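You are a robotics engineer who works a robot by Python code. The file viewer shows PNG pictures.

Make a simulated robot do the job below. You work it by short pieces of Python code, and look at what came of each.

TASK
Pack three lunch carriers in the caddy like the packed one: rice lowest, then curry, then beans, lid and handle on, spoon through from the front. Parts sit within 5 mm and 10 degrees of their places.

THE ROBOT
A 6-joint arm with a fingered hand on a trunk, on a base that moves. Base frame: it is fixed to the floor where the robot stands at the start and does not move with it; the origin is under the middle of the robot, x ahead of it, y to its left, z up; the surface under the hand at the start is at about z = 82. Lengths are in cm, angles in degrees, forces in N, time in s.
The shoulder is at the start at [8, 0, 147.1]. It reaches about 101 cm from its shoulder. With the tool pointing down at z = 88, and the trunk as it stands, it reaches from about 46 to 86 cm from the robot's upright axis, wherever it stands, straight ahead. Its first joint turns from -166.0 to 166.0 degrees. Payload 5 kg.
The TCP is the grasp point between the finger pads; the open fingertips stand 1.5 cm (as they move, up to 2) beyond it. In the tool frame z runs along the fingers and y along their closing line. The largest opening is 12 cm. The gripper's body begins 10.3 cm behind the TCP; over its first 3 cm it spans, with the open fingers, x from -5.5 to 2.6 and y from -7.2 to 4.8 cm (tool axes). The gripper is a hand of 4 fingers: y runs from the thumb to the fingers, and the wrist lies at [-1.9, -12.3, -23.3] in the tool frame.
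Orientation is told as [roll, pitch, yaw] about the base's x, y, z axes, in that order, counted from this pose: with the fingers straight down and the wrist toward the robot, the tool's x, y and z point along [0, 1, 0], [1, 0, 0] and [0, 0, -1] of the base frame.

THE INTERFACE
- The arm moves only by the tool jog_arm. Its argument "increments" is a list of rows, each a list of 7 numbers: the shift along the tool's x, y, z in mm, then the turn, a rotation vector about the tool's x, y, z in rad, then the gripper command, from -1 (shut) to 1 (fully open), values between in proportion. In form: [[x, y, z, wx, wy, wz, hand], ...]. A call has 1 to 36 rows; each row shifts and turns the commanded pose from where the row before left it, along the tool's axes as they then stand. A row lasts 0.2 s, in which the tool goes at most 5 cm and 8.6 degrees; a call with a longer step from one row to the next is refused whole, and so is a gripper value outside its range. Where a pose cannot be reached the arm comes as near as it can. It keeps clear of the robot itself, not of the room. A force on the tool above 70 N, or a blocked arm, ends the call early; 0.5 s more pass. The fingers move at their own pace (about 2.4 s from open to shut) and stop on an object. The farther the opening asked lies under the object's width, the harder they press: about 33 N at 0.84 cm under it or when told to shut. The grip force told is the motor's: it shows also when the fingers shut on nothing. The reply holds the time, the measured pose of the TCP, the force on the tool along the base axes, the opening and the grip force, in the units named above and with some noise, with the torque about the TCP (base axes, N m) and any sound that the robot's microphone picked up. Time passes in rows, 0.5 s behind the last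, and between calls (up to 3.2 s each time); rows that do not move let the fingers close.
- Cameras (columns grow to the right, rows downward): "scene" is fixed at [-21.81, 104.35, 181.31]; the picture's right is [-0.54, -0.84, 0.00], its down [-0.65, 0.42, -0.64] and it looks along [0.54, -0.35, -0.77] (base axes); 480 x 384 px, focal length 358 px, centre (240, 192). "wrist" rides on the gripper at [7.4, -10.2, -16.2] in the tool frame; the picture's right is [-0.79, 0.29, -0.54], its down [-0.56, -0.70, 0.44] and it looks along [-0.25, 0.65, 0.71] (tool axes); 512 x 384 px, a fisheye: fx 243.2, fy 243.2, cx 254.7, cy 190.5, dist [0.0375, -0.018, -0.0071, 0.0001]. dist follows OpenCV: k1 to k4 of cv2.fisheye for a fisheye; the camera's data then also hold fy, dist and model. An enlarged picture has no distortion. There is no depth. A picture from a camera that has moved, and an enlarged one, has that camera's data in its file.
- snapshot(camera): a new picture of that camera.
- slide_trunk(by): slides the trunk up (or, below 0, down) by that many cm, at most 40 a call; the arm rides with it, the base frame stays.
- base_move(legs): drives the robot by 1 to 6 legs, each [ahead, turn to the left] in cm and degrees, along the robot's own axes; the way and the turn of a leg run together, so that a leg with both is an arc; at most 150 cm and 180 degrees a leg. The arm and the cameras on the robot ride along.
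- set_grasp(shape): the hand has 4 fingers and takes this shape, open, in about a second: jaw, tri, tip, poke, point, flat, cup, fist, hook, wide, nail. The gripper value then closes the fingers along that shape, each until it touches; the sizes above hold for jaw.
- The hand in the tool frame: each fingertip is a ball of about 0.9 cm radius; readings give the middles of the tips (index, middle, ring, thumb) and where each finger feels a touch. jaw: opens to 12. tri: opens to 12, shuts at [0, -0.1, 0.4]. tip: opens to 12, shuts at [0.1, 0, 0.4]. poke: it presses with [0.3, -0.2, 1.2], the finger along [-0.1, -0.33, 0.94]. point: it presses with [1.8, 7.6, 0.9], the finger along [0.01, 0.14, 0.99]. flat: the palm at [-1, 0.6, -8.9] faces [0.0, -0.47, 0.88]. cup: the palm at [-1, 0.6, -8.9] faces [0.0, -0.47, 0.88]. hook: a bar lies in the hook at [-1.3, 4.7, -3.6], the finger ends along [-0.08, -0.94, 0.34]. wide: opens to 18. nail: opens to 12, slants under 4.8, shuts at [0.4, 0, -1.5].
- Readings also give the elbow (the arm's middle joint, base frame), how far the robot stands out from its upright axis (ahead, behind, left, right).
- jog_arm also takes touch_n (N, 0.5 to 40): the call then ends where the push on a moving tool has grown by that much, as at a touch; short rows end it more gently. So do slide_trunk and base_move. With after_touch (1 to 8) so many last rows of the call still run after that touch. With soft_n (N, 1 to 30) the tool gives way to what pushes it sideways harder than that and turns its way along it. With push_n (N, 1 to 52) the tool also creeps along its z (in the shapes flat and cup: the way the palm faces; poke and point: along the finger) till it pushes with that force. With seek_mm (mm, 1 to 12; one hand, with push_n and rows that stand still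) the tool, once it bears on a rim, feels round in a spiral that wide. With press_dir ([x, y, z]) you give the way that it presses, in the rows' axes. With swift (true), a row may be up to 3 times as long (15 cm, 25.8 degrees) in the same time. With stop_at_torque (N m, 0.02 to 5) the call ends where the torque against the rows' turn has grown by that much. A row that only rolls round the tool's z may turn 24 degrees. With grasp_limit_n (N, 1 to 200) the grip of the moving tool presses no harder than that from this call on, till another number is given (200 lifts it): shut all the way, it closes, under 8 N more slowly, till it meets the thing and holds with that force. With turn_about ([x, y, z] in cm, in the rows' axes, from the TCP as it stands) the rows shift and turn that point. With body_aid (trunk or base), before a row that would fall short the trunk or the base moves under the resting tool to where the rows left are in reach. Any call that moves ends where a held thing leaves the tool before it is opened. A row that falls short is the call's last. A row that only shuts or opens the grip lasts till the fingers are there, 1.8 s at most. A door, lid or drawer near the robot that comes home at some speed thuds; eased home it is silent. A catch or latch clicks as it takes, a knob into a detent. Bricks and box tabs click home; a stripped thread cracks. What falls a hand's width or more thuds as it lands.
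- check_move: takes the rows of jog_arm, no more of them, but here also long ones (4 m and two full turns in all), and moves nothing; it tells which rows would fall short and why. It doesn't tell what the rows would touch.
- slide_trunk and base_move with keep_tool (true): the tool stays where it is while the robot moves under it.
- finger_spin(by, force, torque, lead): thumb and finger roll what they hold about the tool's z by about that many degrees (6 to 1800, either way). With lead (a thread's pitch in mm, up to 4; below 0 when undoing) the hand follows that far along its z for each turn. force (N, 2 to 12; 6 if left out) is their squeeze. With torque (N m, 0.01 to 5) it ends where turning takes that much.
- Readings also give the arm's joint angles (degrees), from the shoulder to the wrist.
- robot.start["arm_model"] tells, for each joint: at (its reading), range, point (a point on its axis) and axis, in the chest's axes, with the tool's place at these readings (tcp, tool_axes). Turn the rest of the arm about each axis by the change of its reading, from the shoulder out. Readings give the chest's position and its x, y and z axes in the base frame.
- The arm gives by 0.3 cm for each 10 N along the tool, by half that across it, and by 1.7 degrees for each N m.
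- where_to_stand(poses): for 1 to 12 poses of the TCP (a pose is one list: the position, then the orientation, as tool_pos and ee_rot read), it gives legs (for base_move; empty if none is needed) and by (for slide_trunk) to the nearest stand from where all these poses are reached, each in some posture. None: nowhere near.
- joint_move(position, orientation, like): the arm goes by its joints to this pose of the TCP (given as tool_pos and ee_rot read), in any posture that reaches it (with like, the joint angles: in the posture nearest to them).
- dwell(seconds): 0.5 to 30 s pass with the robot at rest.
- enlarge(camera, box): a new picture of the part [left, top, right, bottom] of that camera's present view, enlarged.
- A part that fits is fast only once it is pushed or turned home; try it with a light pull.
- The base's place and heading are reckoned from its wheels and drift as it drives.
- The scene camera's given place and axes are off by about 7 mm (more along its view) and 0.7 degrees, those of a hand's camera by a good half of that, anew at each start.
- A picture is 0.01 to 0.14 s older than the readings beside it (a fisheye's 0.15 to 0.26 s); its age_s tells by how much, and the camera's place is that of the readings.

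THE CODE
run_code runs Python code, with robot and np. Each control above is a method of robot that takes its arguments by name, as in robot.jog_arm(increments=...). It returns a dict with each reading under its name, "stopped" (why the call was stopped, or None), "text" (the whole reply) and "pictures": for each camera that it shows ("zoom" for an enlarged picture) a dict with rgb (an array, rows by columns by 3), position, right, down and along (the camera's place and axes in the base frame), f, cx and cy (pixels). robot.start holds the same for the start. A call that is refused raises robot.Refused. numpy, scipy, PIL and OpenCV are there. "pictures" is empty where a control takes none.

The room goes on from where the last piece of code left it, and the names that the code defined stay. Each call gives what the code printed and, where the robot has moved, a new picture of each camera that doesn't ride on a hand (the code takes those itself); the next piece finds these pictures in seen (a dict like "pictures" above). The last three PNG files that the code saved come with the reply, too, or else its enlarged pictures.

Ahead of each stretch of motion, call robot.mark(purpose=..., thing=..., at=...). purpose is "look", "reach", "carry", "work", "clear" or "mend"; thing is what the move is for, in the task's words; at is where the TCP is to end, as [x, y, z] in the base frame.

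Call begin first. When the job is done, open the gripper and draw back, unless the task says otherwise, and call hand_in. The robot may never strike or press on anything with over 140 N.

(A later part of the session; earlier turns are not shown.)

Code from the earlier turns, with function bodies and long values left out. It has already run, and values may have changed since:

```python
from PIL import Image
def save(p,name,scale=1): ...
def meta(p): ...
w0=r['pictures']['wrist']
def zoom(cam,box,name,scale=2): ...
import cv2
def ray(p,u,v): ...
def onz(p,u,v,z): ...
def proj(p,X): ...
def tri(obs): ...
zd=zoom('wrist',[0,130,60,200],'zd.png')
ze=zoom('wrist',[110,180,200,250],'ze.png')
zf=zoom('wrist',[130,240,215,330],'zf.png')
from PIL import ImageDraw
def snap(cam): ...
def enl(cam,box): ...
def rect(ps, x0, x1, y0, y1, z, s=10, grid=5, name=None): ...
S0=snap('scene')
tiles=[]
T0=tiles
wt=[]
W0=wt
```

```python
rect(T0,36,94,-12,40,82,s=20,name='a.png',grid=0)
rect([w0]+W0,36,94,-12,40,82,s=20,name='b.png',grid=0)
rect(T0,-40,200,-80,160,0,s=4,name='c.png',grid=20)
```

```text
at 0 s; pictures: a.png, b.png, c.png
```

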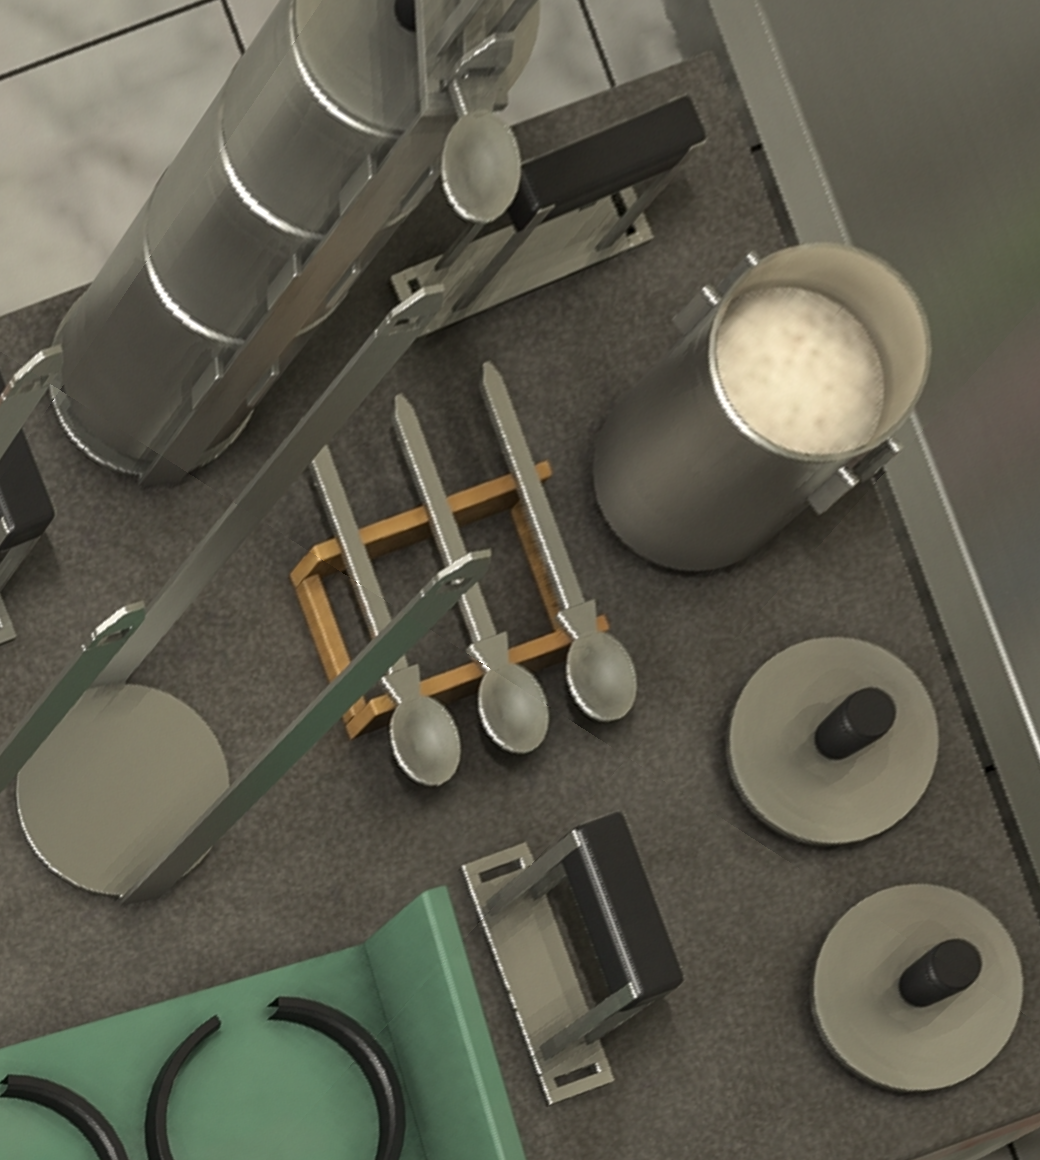

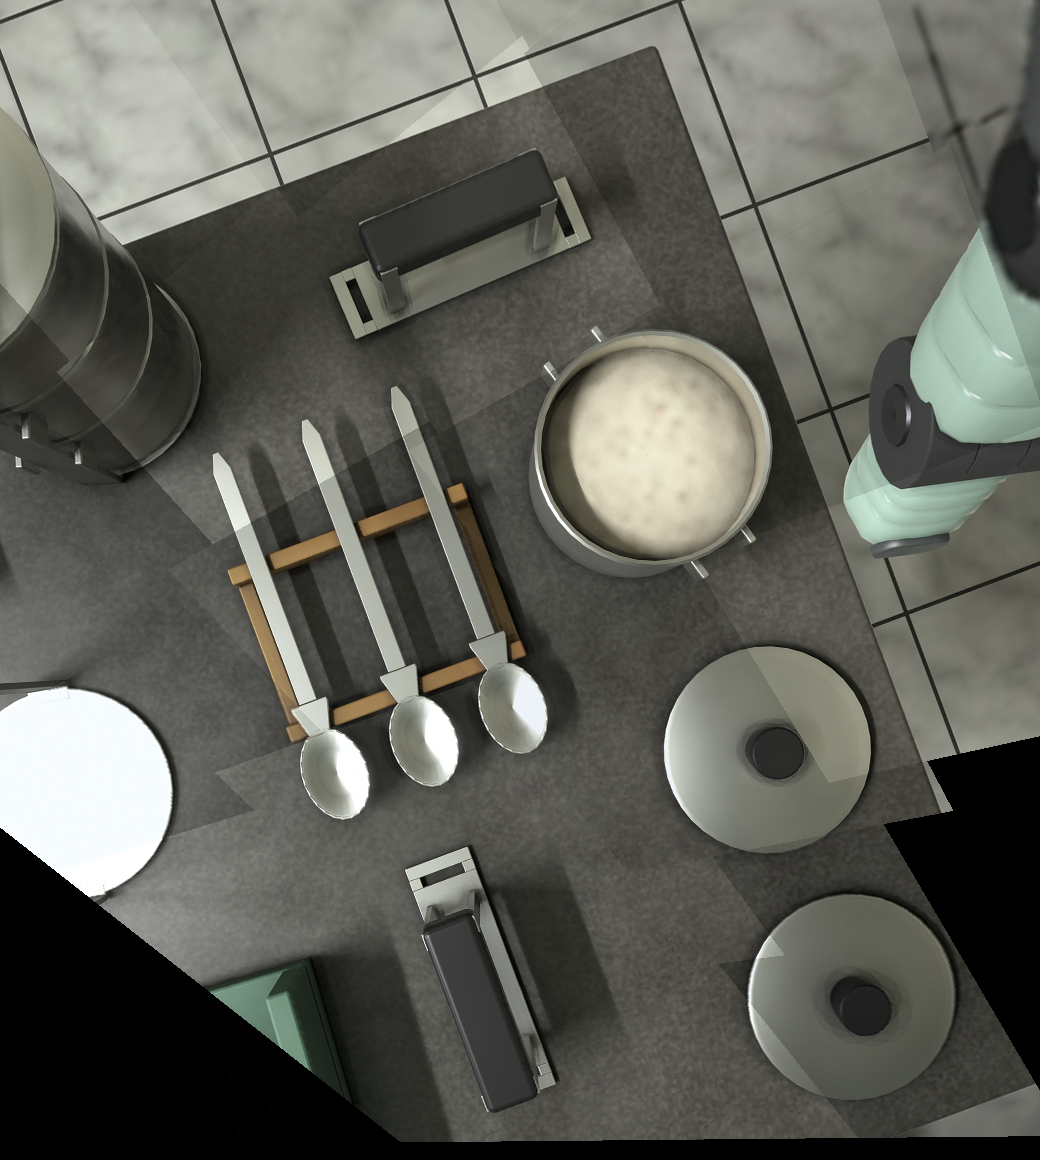

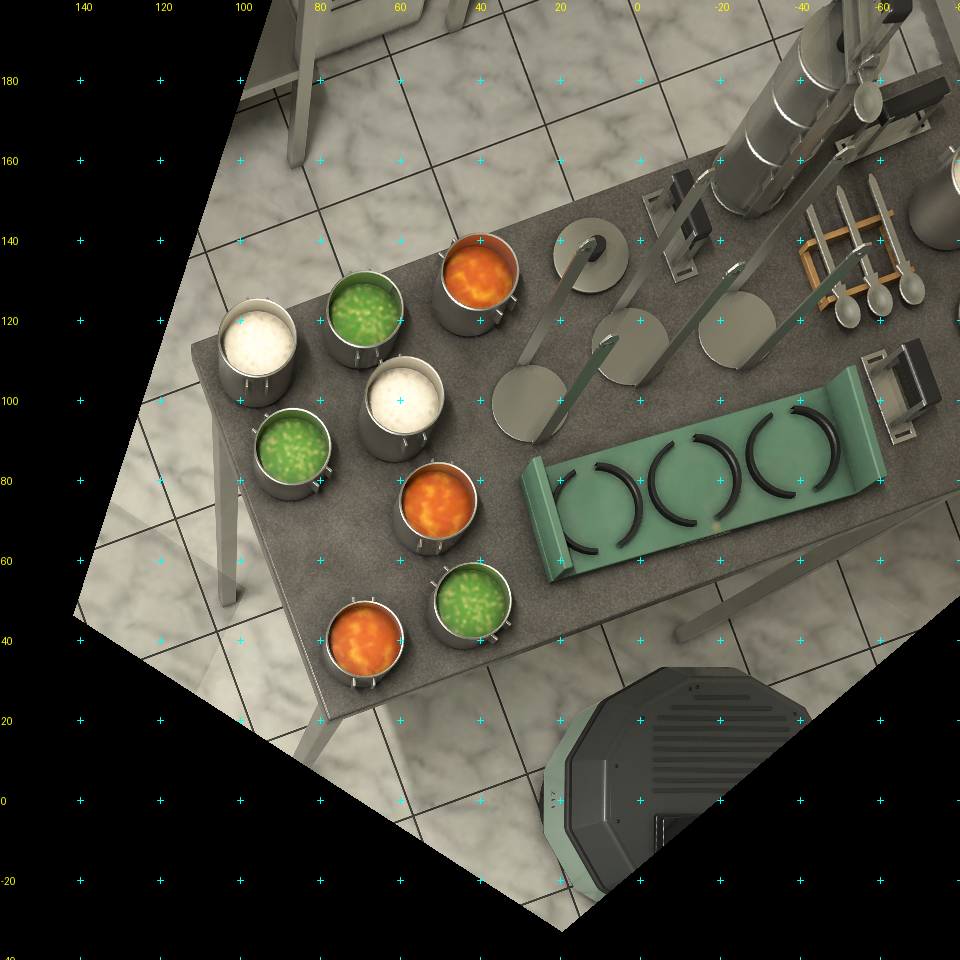

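```python
from scipy.spatial.transform import Rotation as Rot
from scipy.optimize import least_squares
def camR(p): 
    M=np.array([p['right'],p['down'],p['along']]).T
    U,_,Vt=np.linalg.svd(M); return U@Vt
def cray(p,X):  # ray in camera coordinates toward nominal point X
    d=camR(p).T@(np.asarray(X,float)-p['position']); return d/np.linalg.norm(d)
def rp(u,v,x1=94,y1=40,s=20,z=82): return np.array([x1-v/s,y1-u/s,z])
# floor crossings by template matching
def crossings(ps,x0,x1,y0,y1,s=8,thr=0.6):
    im=np.array(rect(ps,x0,x1,y0,y1,0,s=s,grid=0).convert('L')).astype(np.float32)
    n=int(3.5*s); yy,xx=np.mgrid[-n:n+1,-n:n+1]; a=np.radians(-20)
    d1=xx*np.cos(a)+yy*np.sin(a); d2=-xx*np.sin(a)+yy*np.cos(a)
    t=-np.maximum(np.exp(-d1**2/(2*(0.25*s)**2)),np.exp(-d2**2/(2*(0.25*s)**2))).astype(np.float32)
    m=cv2.matchTemplate(im,t,cv2.TM_CCOEFF_NORMED); out=[]
    while True:
        _,mx,_,(u,v)=cv2.minMaxLoc(m)
        if mx<thr: break
        if 0<u<m.shape[1]-1 and 0<v<m.shape[0]-1:
            du=.5*(m[v,u-1]-m[v,u+1])/(m[v,u-1]-2*m[v,u]+m[v,u+1]); dv=.5*(m[v-1,u]-m[v+1,u])/(m[v-1,u]-2*m[v,u]+m[v+1,u])
            out.append([x1-(v+dv+n+.5)/s,y1-(u+du+n+.5)/s,mx])
        cv2.circle(m,(u,v),10*s,0,-1)
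    return np.array(out)
more=[]
for v in range(0,384,64):
    for u in range(0,480,80): more.append(enl('scene',[u,v,u+80,v+64]))
T0=more
cs=crossings(T0,-40,260,-120,160,thr=0.75); cw=crossings([w0]+W0,30,260,-80,140,thr=0.75)
print(cs);print(cw)
zi=zoom('scene',[300,10,360,70],'zi.png')
ft=np.array(robot.start['fingertips']); P=np.array([70.92,8.56,111.85])+ft@np.array([[0,1,0],[1,0,0],[0,0,-1]])
print(proj(zi,P)*2)
zj=zoom('wrist',[200,160,330,350],'zj.png'); print(proj(zj,P)*2)
```

```text
[[ 19.94 -96.97   0.93]
 [136.93 108.57   0.93]
 [ 37.9  -57.57   0.93]
 [  9.42 -68.17   0.93]
 [147.5   80.33   0.92]
 [190.06 -33.36   0.92]
 [158.09  52.04   0.92]
 [179.4   -4.82   0.92]
 [246.34 -12.33   0.92]
 [196.83  34.09   0.92]
 [ 59.79 144.28   0.92]
 [229.   -51.41   0.92]
 [ 48.42 -86.31   0.91]
 [168.73  23.64   0.91]
 [ 87.87 154.56   0.91]
 [ 98.34 126.44   0.91]
 [ 70.24 116.11   0.9 ]
 [126.4  136.74   0.89]
 [186.17  62.44   0.88]
 [ 42.1  105.79   0.88]
 [  6.44  28.24   0.86]
 [207.52   5.68   0.86]
 [218.24 -22.83   0.86]
 [ -3.95  56.66   0.78]
 [-21.94  17.77   0.78]]
[[181.68  -1.07   0.96]
 [160.19  55.66   0.95]
 [153.06 -11.71   0.94]
 [ 96.19 -32.85   0.94]
 [170.93  27.24   0.93]
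 [199.53  37.94   0.93]
 [124.6  -22.28   0.93]
 [149.48  84.     0.93]
 [ 67.91 -43.33   0.93]
 [131.64  44.96   0.92]
 [210.32   9.58   0.92]
 [142.36  16.61   0.92]
 [188.82  66.44   0.91]
 [178.06  94.72   0.9 ]
 [ 99.71 129.75   0.9 ]
 [ 78.49 -71.6    0.89]
 [206.75 105.63   0.85]
 [167.28 123.08   0.79]]
[[166.36 382.96]
 [221.64 364.37]
 [279.43 330.75]
 [492.32 567.86]]
[[501.26 109.98]
 [578.05 166.07]
 [663.39 211.29]
 [300.18 796.73]]
at 0 s; pictures: zi.png, zj.png
```

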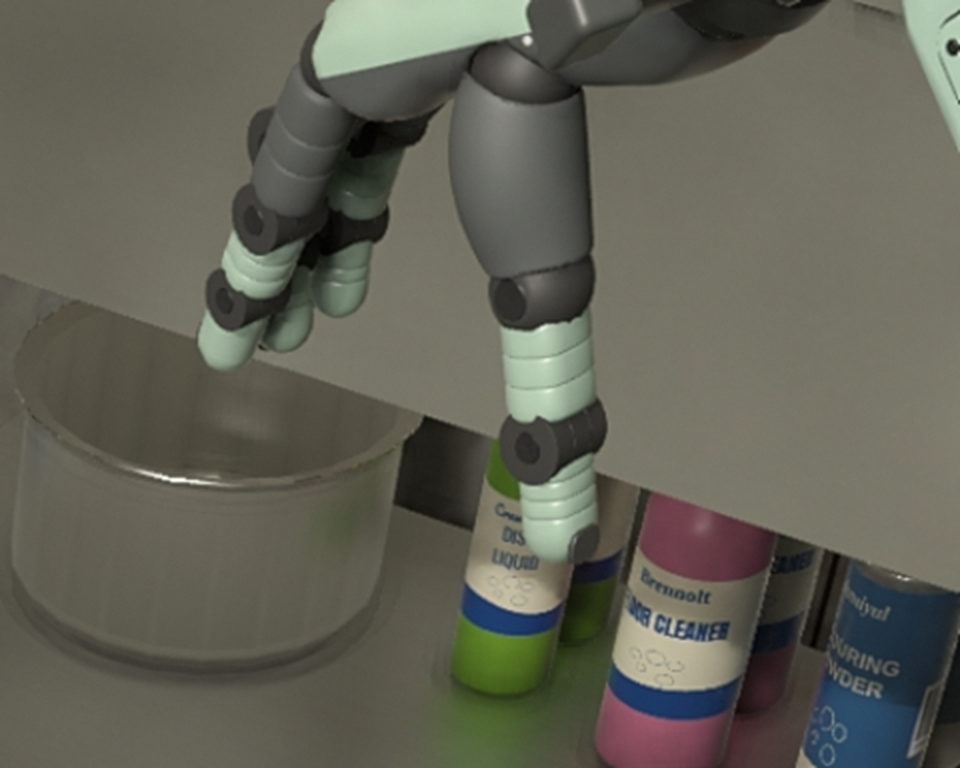

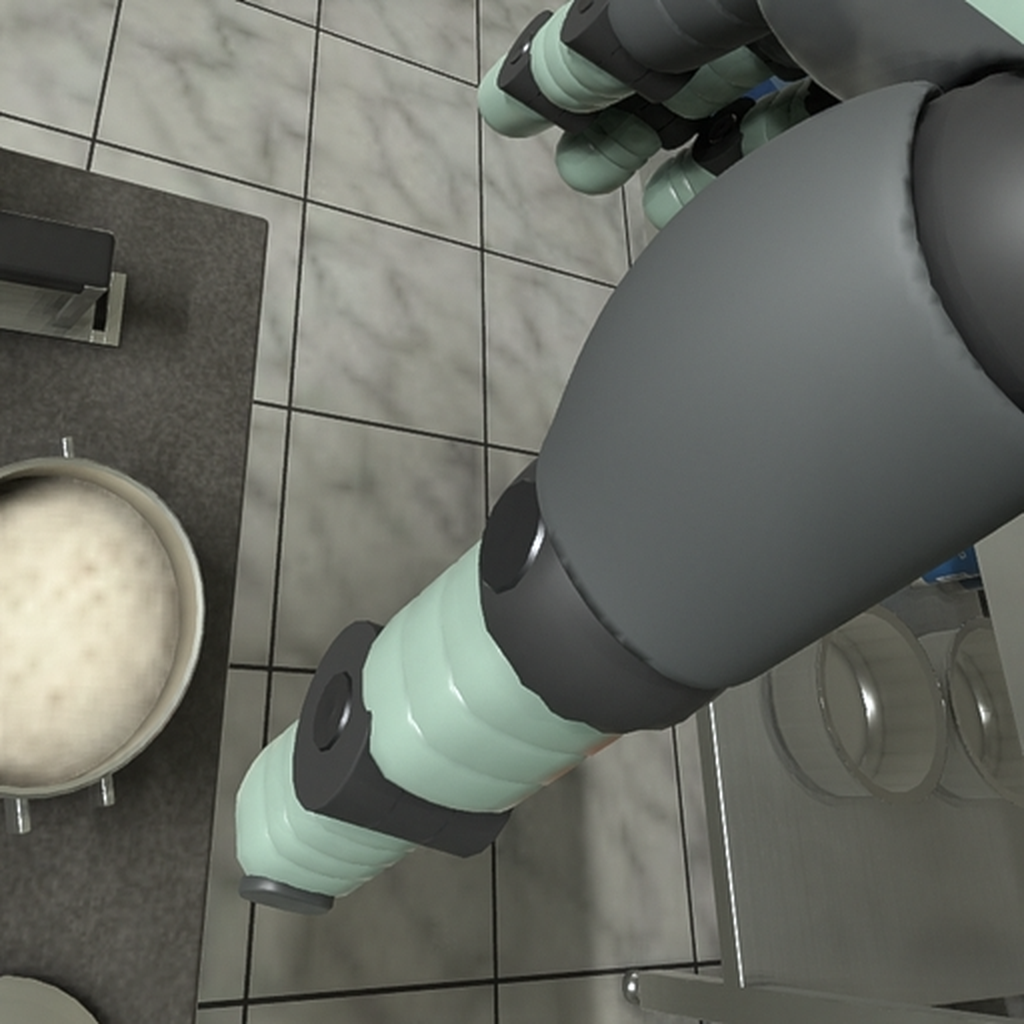

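```python
TA=np.array([[0,1,0],[1,0,0],[0,0,-1.]]).T
def toolR(rpy): return Rot.from_euler('xyz',rpy,degrees=True).as_matrix()@TA
Rt0=toolR([0,0,0]); pt0=np.array([70.92,8.56,111.85])
HE_R=Rt0.T@camR(w0); HE_p=Rt0.T@(w0['position']-pt0); print(HE_R.T,HE_p)
pairs={ # scene (a.png), wrist (b.png), height over table if known
'h1a':((391,277),(330,277),0.2),'h1b':((653,237),(591,238),0.2),
'h2a':((463,865),(406,870),0.2),'h2b':((527,843),(469,847),0.2),'h2c':((613,1080),(556,1083),0.2),
'lid1':((834,740),(768,749),0.3),'lid2':((918,987),(852,997),0.3),
'fr1':((123,789),(68,793),0.3),
'sp1':((487,362),(395,387),None),'sp2':((400,395),(306,420),None),
'bw1':((601,677),(513,707),None),'bw2':((514,707),(423,740),None),'bw3':((425,740),(335,773),None),
'kn1':((869,712),(778,753),None),'kn2':((954,964),(864,1010),None),
'rice':((820,351),(653,447),None),
'hg1':((620,813),(467,909),None),'hg2':((683,981),(538,1094),None),
'rk':((548,462),(463,483),None),
}
obsS={k:cray(S0,rp(*v[0])) for k,v in pairs.items()}; obsW={k:cray(w0,rp(*v[1])) for k,v in pairs.items()}
fS=[camR(zi).T@ray(zi,u/2,v/2)[0] for u,v in [(226,343),(288,324),(340,290),(557,531)]]
fW=[camR(zj).T@ray(zj,u/2,v/2)[0] for u,v in [(512,105),(594,156)]]
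def gidx(P,o=(158.09,52.04),pitch=30.25,a=np.radians(20.3)):
    d=P[:,:2]-o; return np.round(np.stack([d@[np.cos(a),np.sin(a)],d@[-np.sin(a),np.cos(a)]],-1)/pitch)
gS=gidx(cs); gW=gidx(cw)
rS=[cray(S0,[c[0],c[1],0]) for c in cs]; rW=[cray(w0,[c[0],c[1],0]) for c in cw]
keys=list(pairs)
def gpt(g,ij):
    a=g[2]; return np.array([g[0]+g[3]*(ij[0]*np.cos(a)-ij[1]*np.sin(a)),g[1]+g[3]*(ij[0]*np.sin(a)+ij[1]*np.cos(a)),0])
def rres(R,c,r,X):
    d=R.T@(X-c); return d/np.linalg.norm(d)-r
def f(x):
    Rs=camR(S0)@Rot.from_rotvec(x[:3]).as_matrix(); ps=S0['position']+x[3:6]
    Rw=Rt0@HE_R@Rot.from_rotvec(x[6:9]).as_matrix(); pw=pt0+Rt0@(HE_p+x[9:12])
    g=x[12:16]; zt=x[16]; X=x[17:].reshape(-1,3)
    r=[x[:3]/np.radians(.7),x[3:6]/.8,x[6:9]/np.radians(.4),x[9:12]/.35,[(zt-82)/1.0]]
    for ij,q in zip(gS,rS): r.append(rres(Rs,ps,q,gpt(g,ij))/3e-4)
    for ij,q in zip(gW,rW): r.append(rres(Rw,pw,q,gpt(g,ij))/6e-4)
    for k,Xk in zip(keys,X):
        r.append(rres(Rs,ps,obsS[k],Xk)/6e-4); r.append(rres(Rw,pw,obsW[k],Xk)/15e-4)
        if pairs[k][2] is not None: r.append([(Xk[2]-zt-pairs[k][2])/.1])
    for q,Xk in zip(fS,P): r.append(rres(Rs,ps,q,Xk)/2e-3)
    for q,Xk in zip(fW,P): r.append(rres(Rw,pw,q,Xk)/1e-2)
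    return np.concatenate(r)
x0=np.concatenate([np.zeros(12),[159,54,np.radians(20.3),30.3,82],np.concatenate([rp(*pairs[k][1]) for k in keys])])
s=least_squares(f,x0,loss='soft_l1'); x=s.x
C=np.linalg.inv(s.jac.T@s.jac); sd=np.sqrt(np.diag(C))
print(np.degrees(x[:3]),x[3:6],np.degrees(x[6:9]),x[9:12],x[12:17],np.degrees(x[14]));print(sd[:17]); print('rms',np.sqrt(np.mean(s.fun**2)))
for k,Xk in zip(keys,x[17:].reshape(-1,3)): print(k,Xk)
xb0=x.copy()
```

```text
[[-0.79  0.29 -0.54]
 [-0.56 -0.7   0.44]
 [-0.25  0.65  0.71]] [  7.5  -10.16 -16.27]
[-0.18 -0.67  0.05] [-0.13  0.26 -0.3 ] [-0.39 -0.25 -0.08] [0.11 0.09 0.27] [158.44  55.4    0.36  30.06  82.27] 20.515861828346075
[0.   0.   0.   0.52 0.53 0.28 0.   0.   0.   0.19 0.21 0.2  0.27 0.45 0.   0.05 0.15]
rms 0.272389557503627
h1a [79.5  23.46 82.47]
h1b [81.4  10.66 82.47]
h2a [50.38 19.79 82.47]
h2b [51.5  16.67 82.46]
h2c [39.82 12.39 82.45]
lid1 [56.36  1.98 82.62]
lid2 [44.18 -2.15 82.65]
fr1 [54.18 36.44 82.5 ]
sp1 [73.66 20.14 84.06]
sp2 [72.08 24.35 84.08]
bw1 [58.47 14.54 83.96]
bw2 [56.91 18.82 84.09]
bw3 [55.35 23.02 84.02]
kn1 [56.34  2.1  84.43]
kn2 [44.18 -2.   84.42]
rice [69.8   8.74 88.48]
hg1 [49.64 16.67 87.03]
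hg2 [41.51 13.58 87.15]
rk [69.16 16.91 83.73]
at 0 s; pictures: none, as the robot has not moved
```

```python
SC=dict(r=x[:3].copy(),p=x[3:6].copy()); HC=dict(r=x[6:9].copy(),p=x[9:12].copy())
def setR(p,R,pos):
    q=dict(p); q['right'],q['down'],q['along']=R.T; q['position']=np.array(pos); return q
def fixS(p): return setR(p,camR(S0)@Rot.from_rotvec(SC['r']).as_matrix(),S0['position']+SC['p'])
def fixW0(p): return setR(p,Rt0@HE_R@Rot.from_rotvec(HC['r']).as_matrix(),pt0+Rt0@(HE_p+HC['p']))
TS=[fixS(p) for p in T0]; WS=[fixW0(p) for p in [w0]+W0]
ZT=82.2
def sample(ps,Pts):
    if isinstance(ps,dict): ps=[ps]
    sh=Pts.shape[:-1]; Pf=Pts.reshape(-1,3); out=np.zeros((len(Pf),3),np.float32)
    n=len(Pf); W=1000; pad=(-n)%W
    for p in ps:
        uv=proj(p,Pf); h,w=p['rgb'].shape[:2]
        ok=(uv[:,0]>0)&(uv[:,0]<w)&(uv[:,1]>0)&(uv[:,1]<h)&(((Pf-p['position'])@p['along'])>0)
        if not ok.any(): continue
        m=np.concatenate([uv,np.zeros((pad,2))]).astype(np.float32).reshape(-1,W,2)
        im=cv2.remap(np.asarray(p['rgb']).astype(np.uint8),m[...,0]-.5,m[...,1]-.5,cv2.INTER_CUBIC,borderMode=cv2.BORDER_REPLICATE).reshape(-1,3)[:n]
        out[ok]=im[ok]
    return out.reshape(sh+(3,))
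def plane(ps,c,up,right,hw,hh,s,grid=1,curves=(),label=None):
    # picture of a plane through c; ticks in cm from c
    c=np.asarray(c,float);up=np.asarray(up,float);right=np.asarray(right,float)
    a=(np.arange(int(2*hw*s))+.5)/s-hw; b=hh-(np.arange(int(2*hh*s))+.5)/s
    Pts=c+b[:,None,None]*up+a[None,:,None]*right
    im=Image.fromarray(sample(ps,Pts).astype(np.uint8)); d=ImageDraw.Draw(im)
    if grid:
        for i in np.arange(-int(hw/grid),int(hw/grid)+1)*grid:
            d.text(((i+hw)*s-3,0),'%g'%i,fill=(255,255,0))
            for j in np.arange(-int(hh/grid),int(hh/grid)+1)*grid:
                u,v=(i+hw)*s,(hh-j)*s; k=4 if (i==0 and j==0) else 1
                d.line([u-k,v,u+k,v],fill=(0,255,255)); d.line([u,v-k,u,v+k],fill=(0,255,255))
        for j in np.arange(-int(hh/grid),int(hh/grid)+1)*grid: d.text((0,(hh-j)*s-5),'%g'%j,fill=(255,255,0))
    o=(ps if isinstance(ps,dict) else ps[0])['position']; nrm=np.cross(up,right)
    for cv_ in curves:
        cv_=np.atleast_2d(cv_); t=((c-o)@nrm)/((cv_-o)@nrm); Q=o+(cv_-o)*t[:,None]-c
        pts=[((q@right+hw)*s,(hh-q@up)*s) for q in Q]
        if len(pts)>1: d.line(pts,fill=(255,0,255))
        else: d.ellipse([pts[0][0]-2,pts[0][1]-2,pts[0][0]+2,pts[0][1]+2],outline=(255,0,255))
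    if label: d.text((20,14),label,fill=(255,255,255))
    return im
def ax(a): a=np.radians(a); return np.array([np.cos(a),np.sin(a),0]),np.array([np.sin(a),-np.cos(a),0])
def top(ps,c,yaw,hw,hh,s,**k):
    u,r=ax(yaw); return plane(ps,c,u,r,hw,hh,s,**k)
def sheet(ims,n,name):
    w=max(i.width for i in ims);h=max(i.height for i in ims)
    o=Image.new('RGB',(w*n,h*((len(ims)+n-1)//n)))
    for k,i in enumerate(ims): o.paste(i,((k%n)*w,(k//n)*h))
    o.save(name)
rect(TS,0,95,-12,115,ZT,s=11,name='top.png')
sheet([top(WS,[69.8,8.74,88.48],32,7,7,45),top(TS,[69.8,8.74,88.48],32,7,7,45),top(WS,[82.0,17.6,82.45],-81.5+12,7,7,45),top(WS,[45.5,16.1,82.45],20,7,7,45)],2,'a.png')
sheet([top(WS,[64.5,21.6,84.05],20.5,8,11,45),top(TS,[64.5,21.6,84.05],20.5,8,11,45)],2,'b.png')
```

```text
at 0 s; pictures: top.png, a.png, b.png
```

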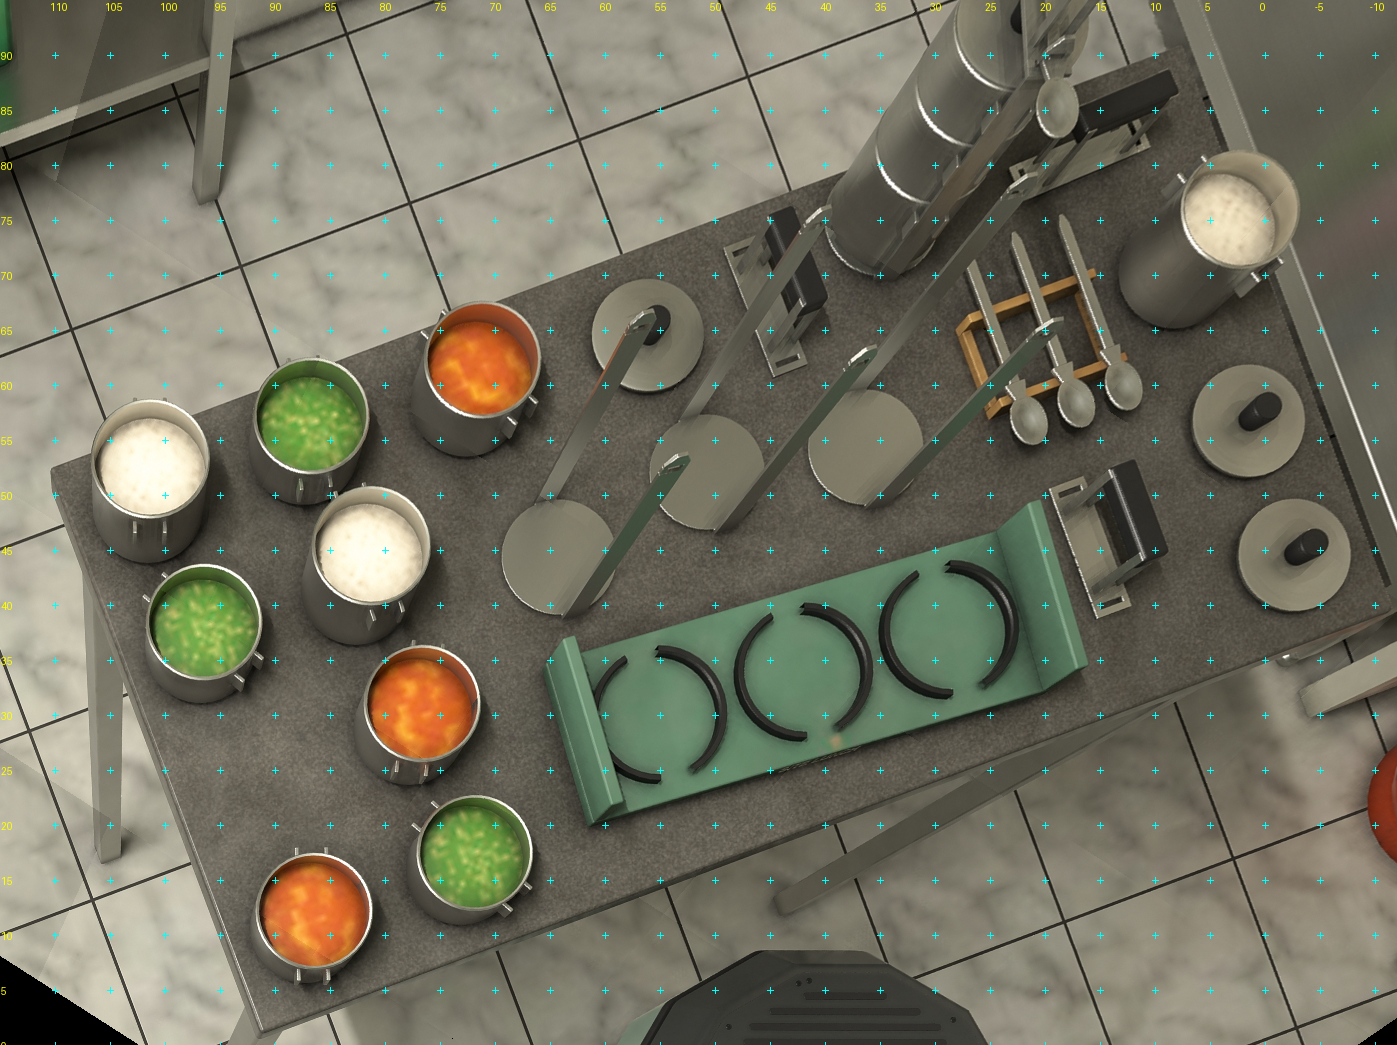

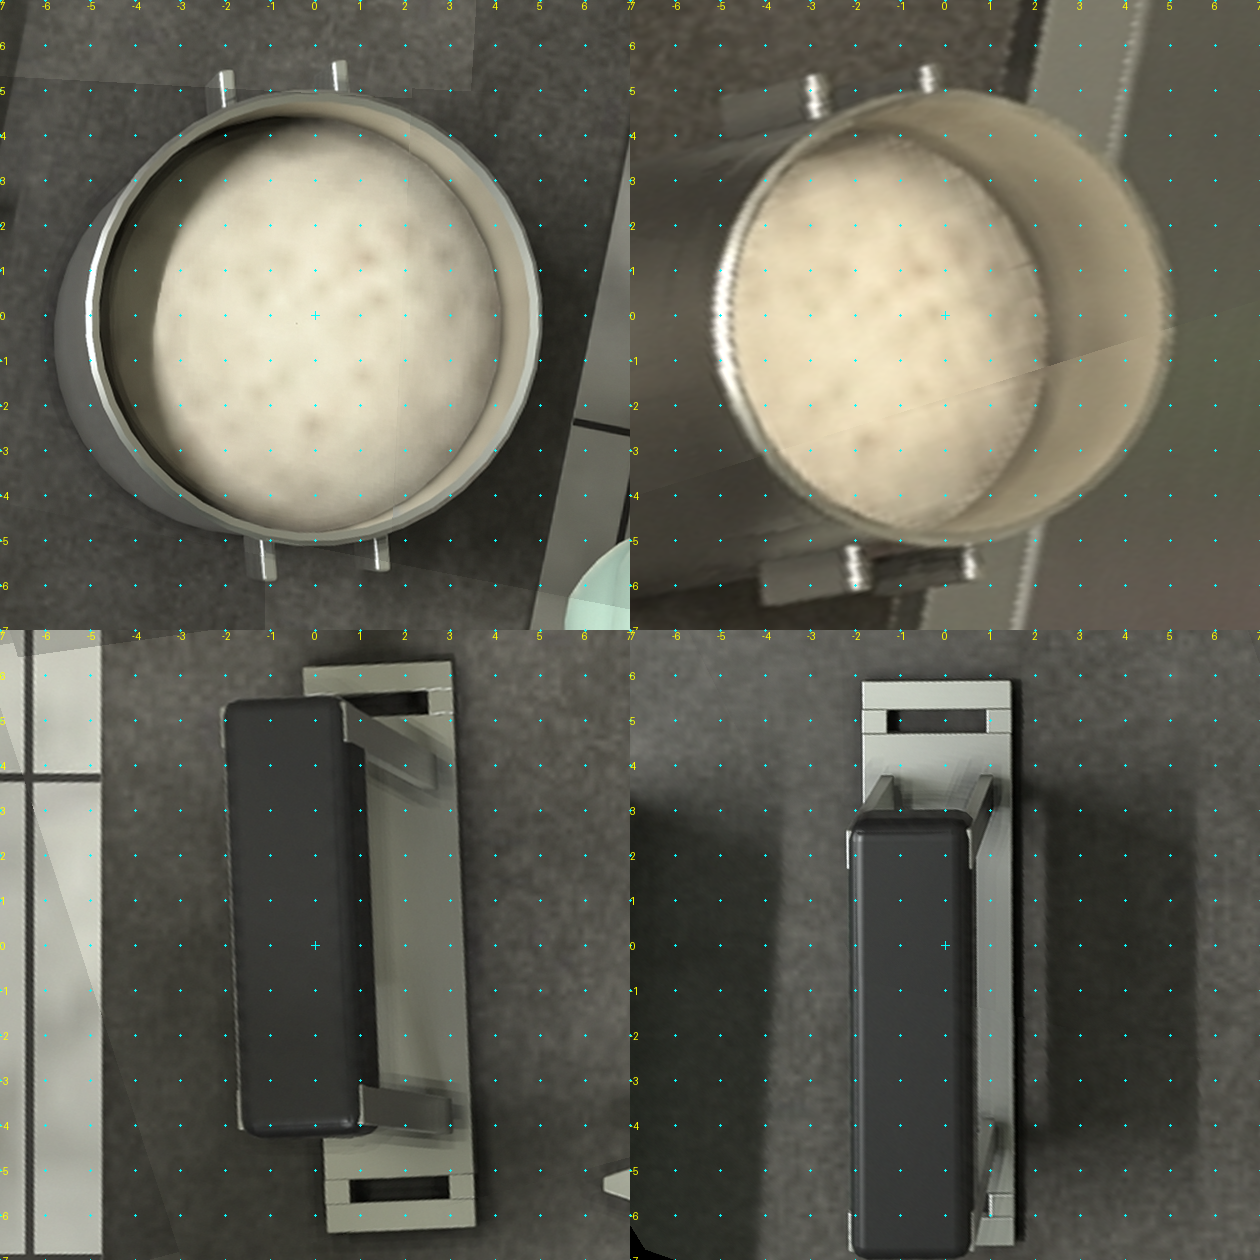

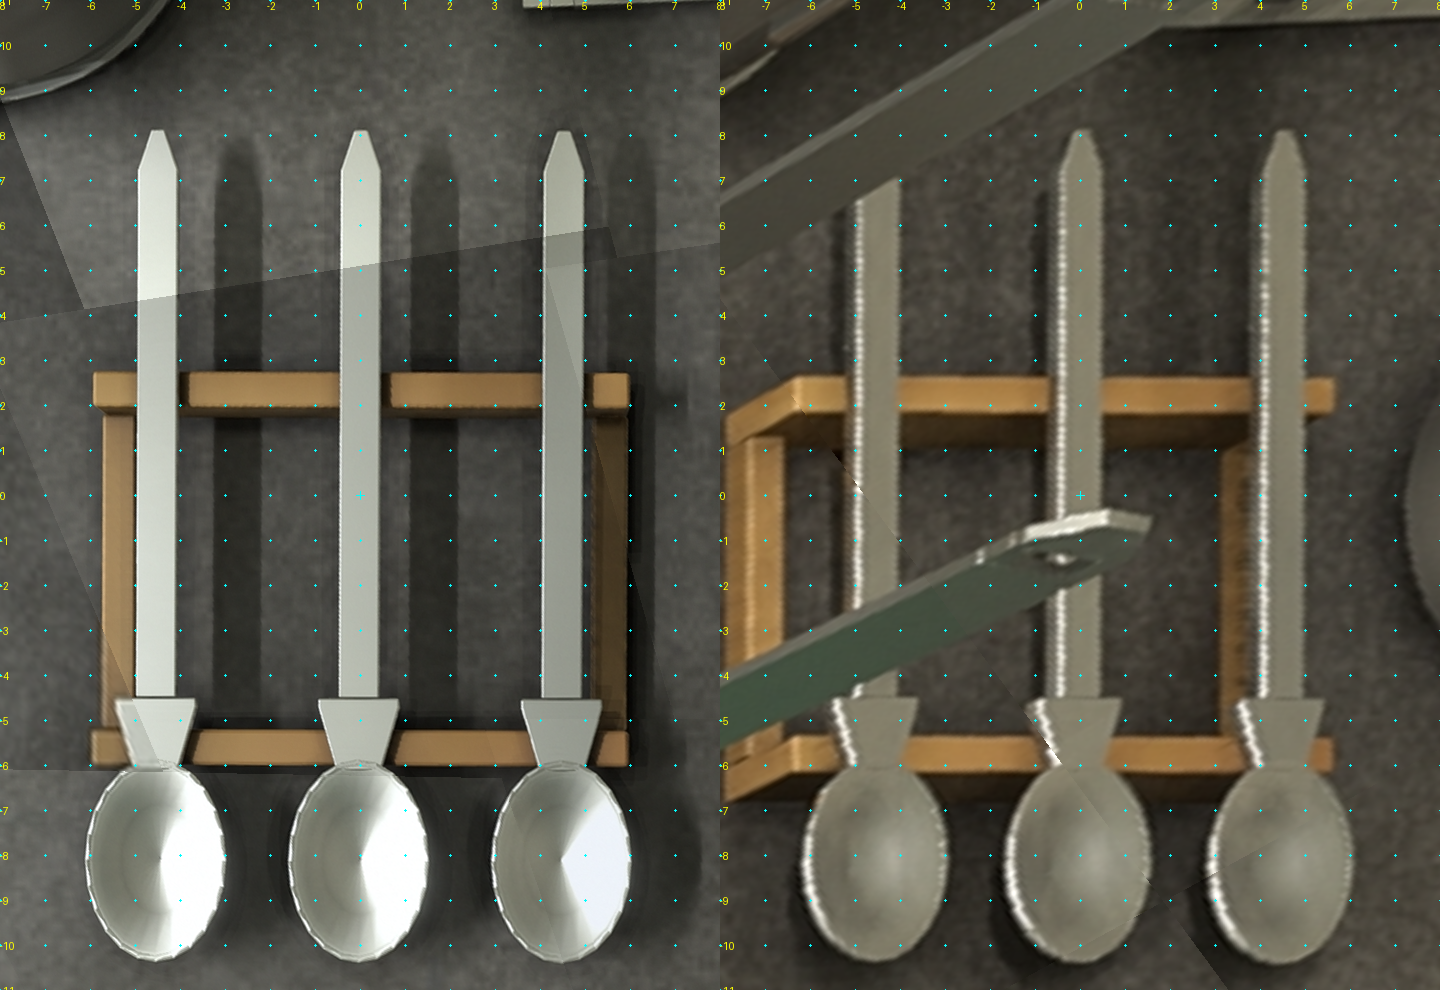

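```python
FR0=[(54.25,36.4),(52.1,50.8),(44.4,64.3)]
sheet([top(TS,[c[0],c[1],ZT+.3],15,7,7,45) for c in FR0]+[top(TS,[c[0],c[1],ZT+20.5],15,7,7,45) for c in FR0],3,'a.png')
sheet([top(TS,[74.8,34.8,z],0,8,8,40) for z in (ZT+.3,ZT+17,ZT+20.5)]+[top(WS,[74.8,34.8,z],0,8,8,40) for z in (ZT+.3,ZT+17,ZT+20.5)],3,'b.png')
```

```text
at 0 s; pictures: a.png, b.png
```

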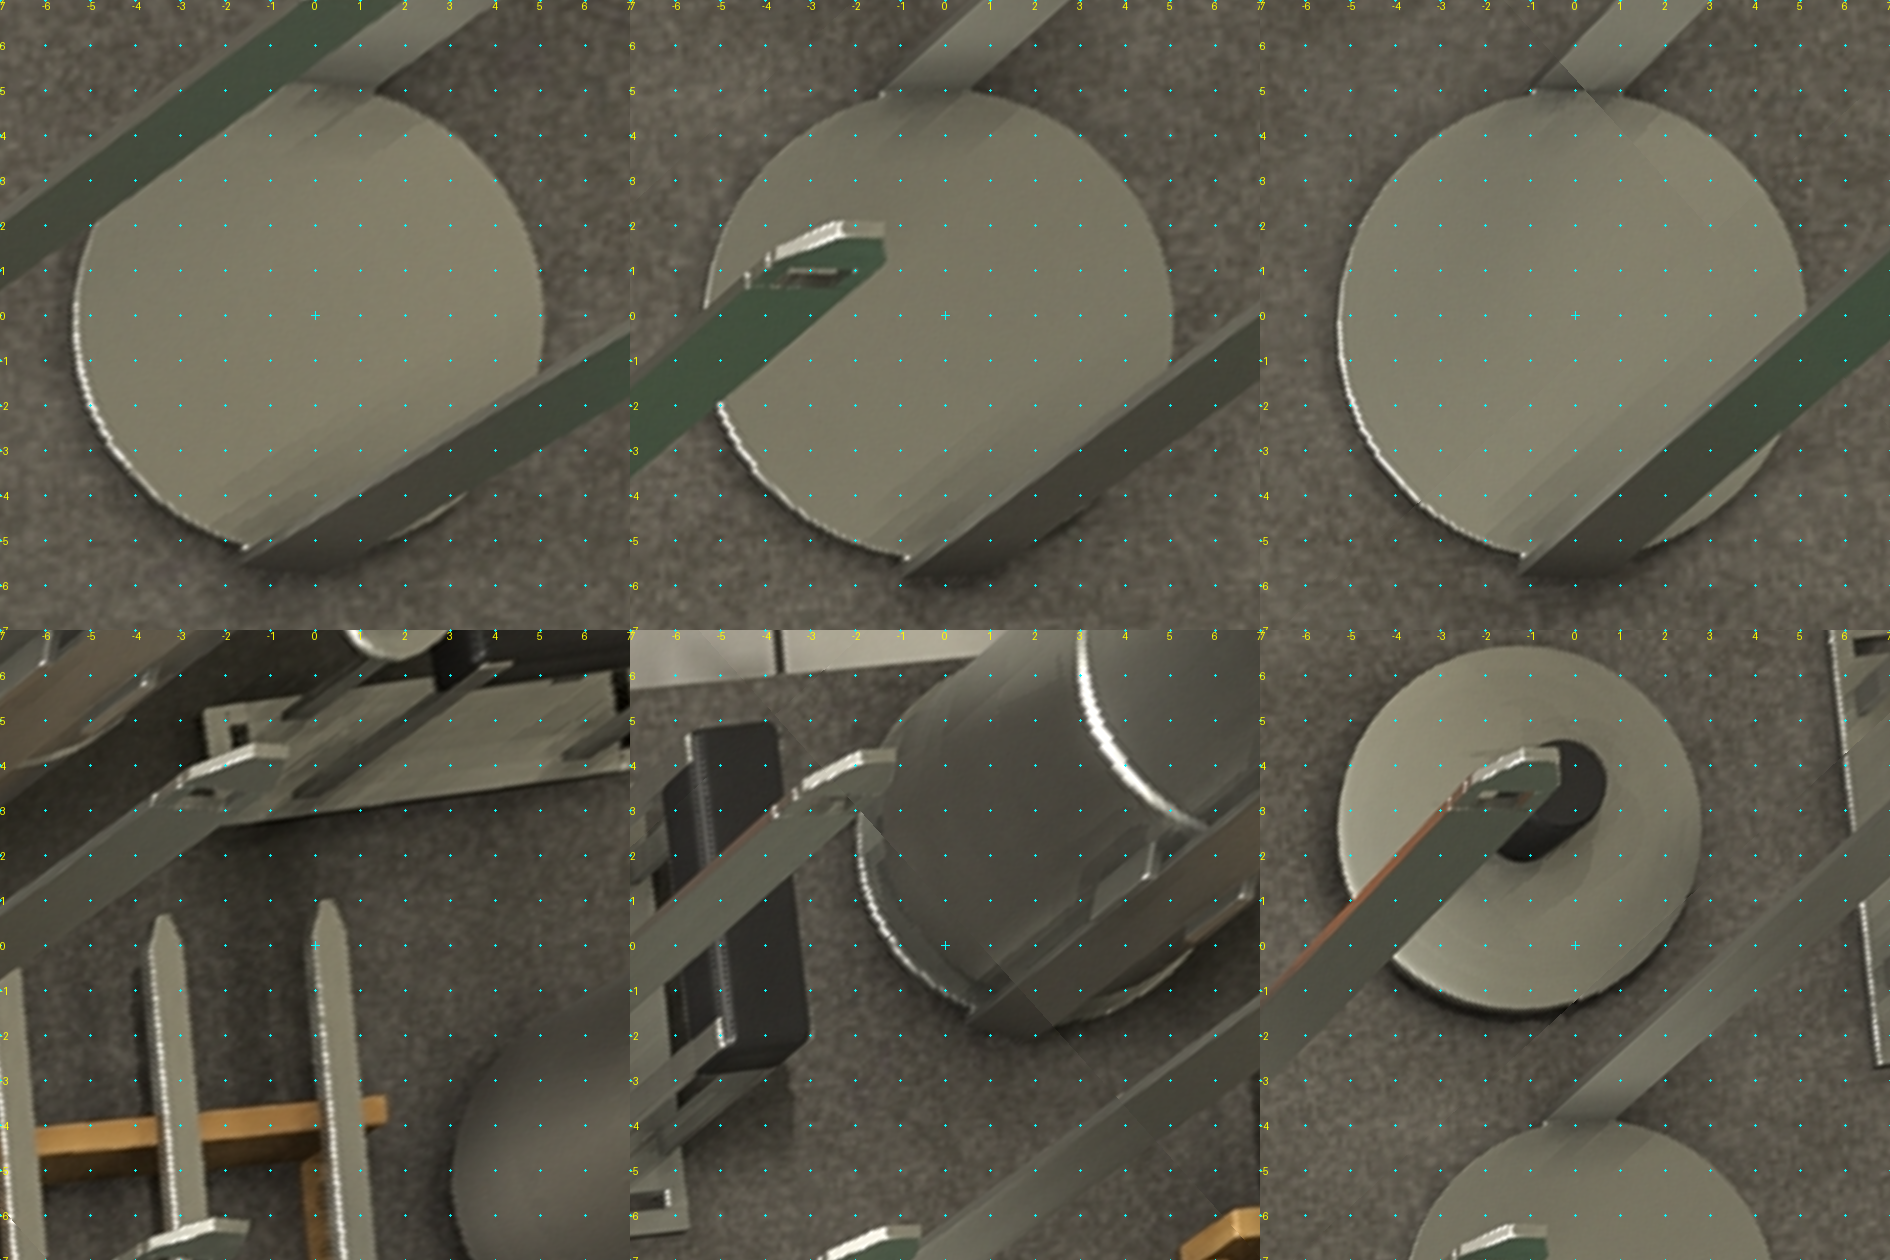

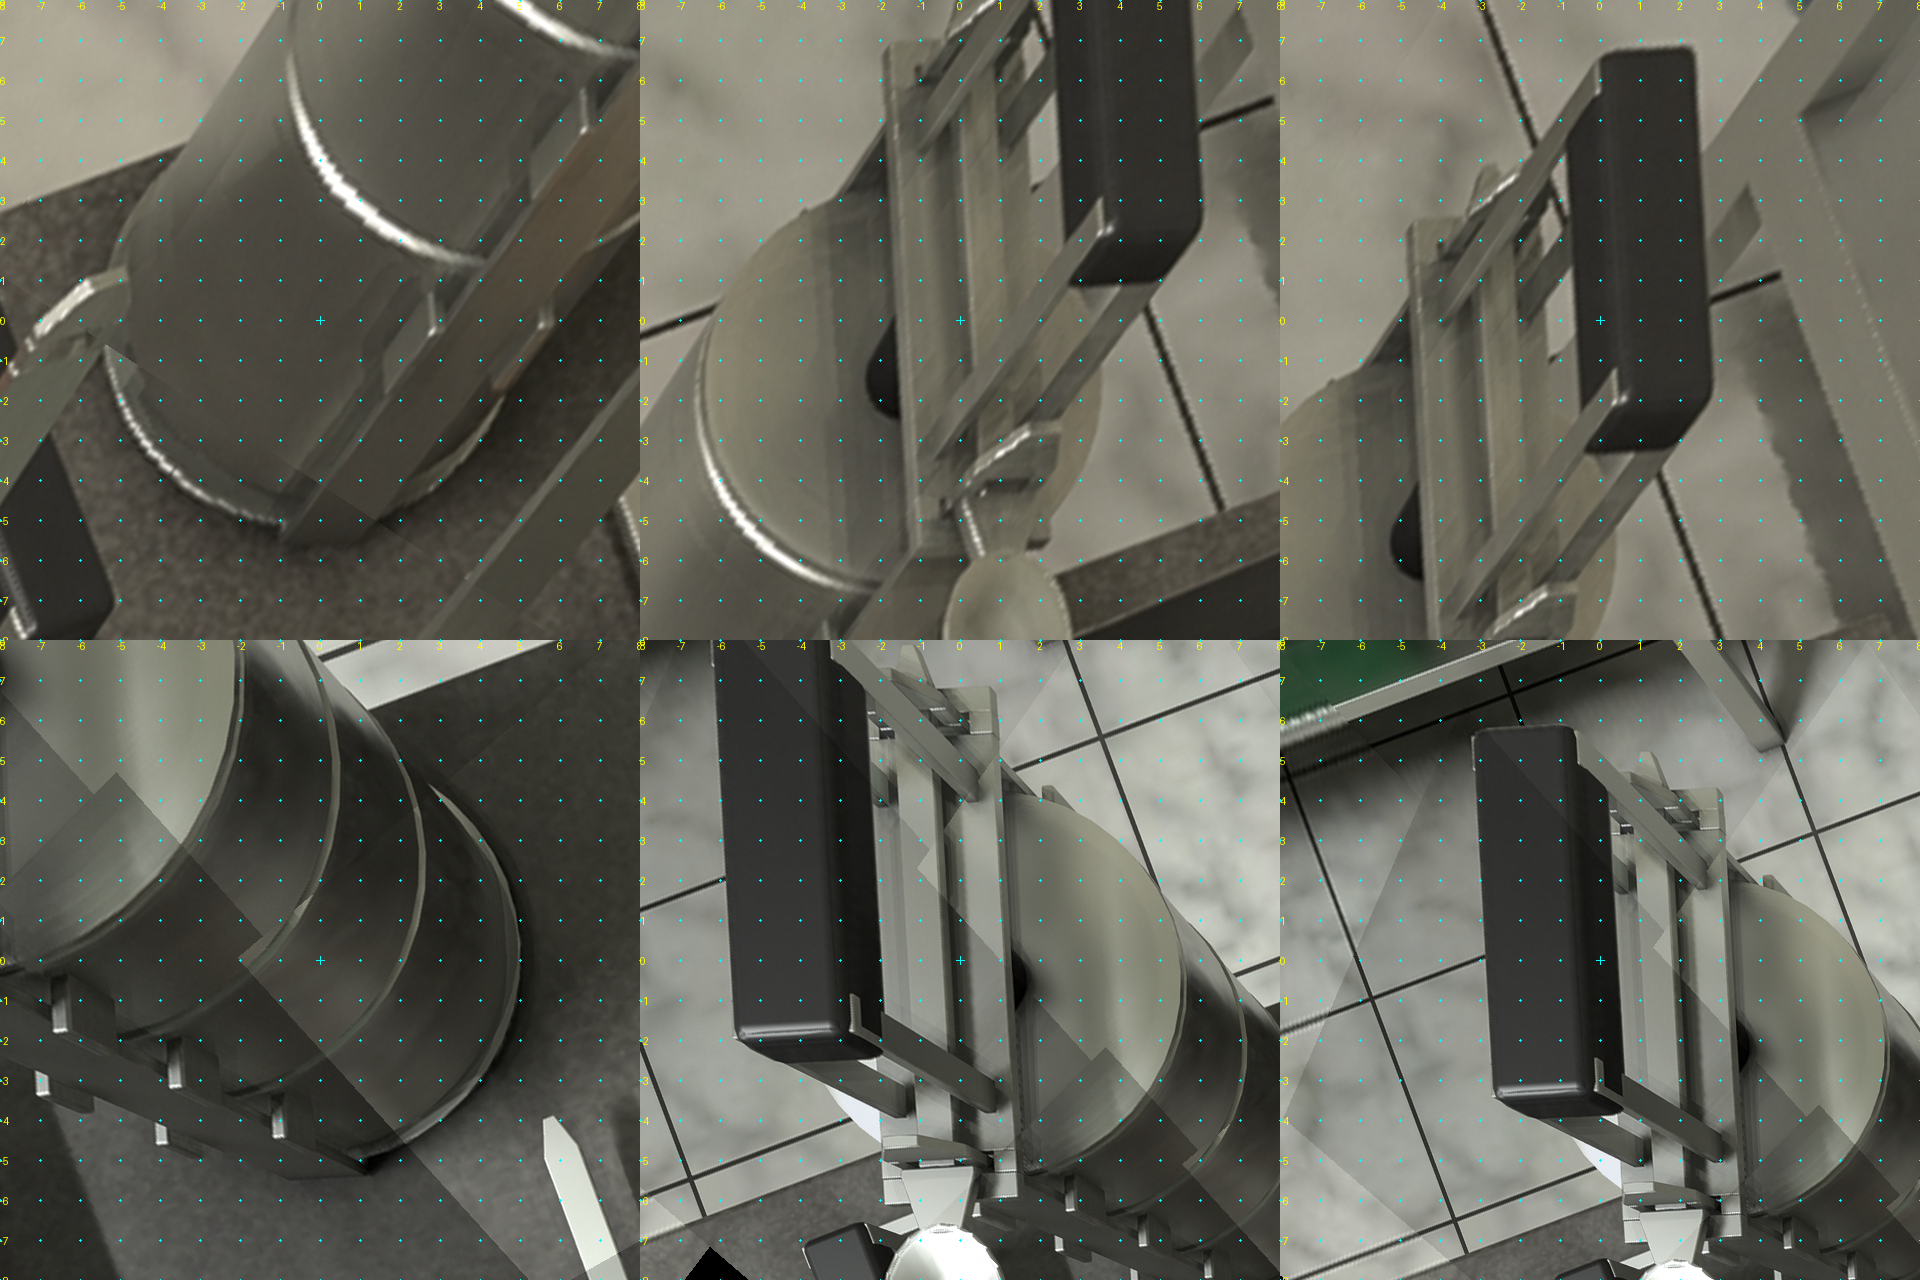

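```python
def front(ps,c,yaw,off,z,hw,hh,s,**k):
    u,r=ax(yaw); return plane(ps,np.array([c[0],c[1],z])+u*off,[0,0,1],r,hw,hh,s,**k)
zw=fixW0(zd)
PK=(74.85,34.85)
sheet([front(TS,PK,2.8,-5.5,ZT+12,5,13,45),front(WS,PK,2.8,-5.5,ZT+12,5,13,45),front(TS,(44.3,64.35),14,-5.5,ZT+12,3,13,45)],3,'a.png')
sheet([front(TS,PK,2.8,-5.5,ZT+18,2.5,2.5,100,grid=.5),front(WS+[zw],PK,2.8,-5.5,ZT+18,2.5,2.5,100,grid=.5),front(TS,(44.3,64.35),14,-5.5,ZT+18,2.5,2.5,100,grid=.5),front(TS,(44.3,64.35),14,5.2,ZT+18,2.5,2.5,100,grid=.5),front(TS,(52,50.9),17.3,-5.5,ZT+18,2.5,2.5,100,grid=.5),front(TS,(54.2,36.45),10.5,-5.5,ZT+18,2.5,2.5,100,grid=.5)],3,'b.png')
```

```text
at 0 s; pictures: a.png, b.png
```

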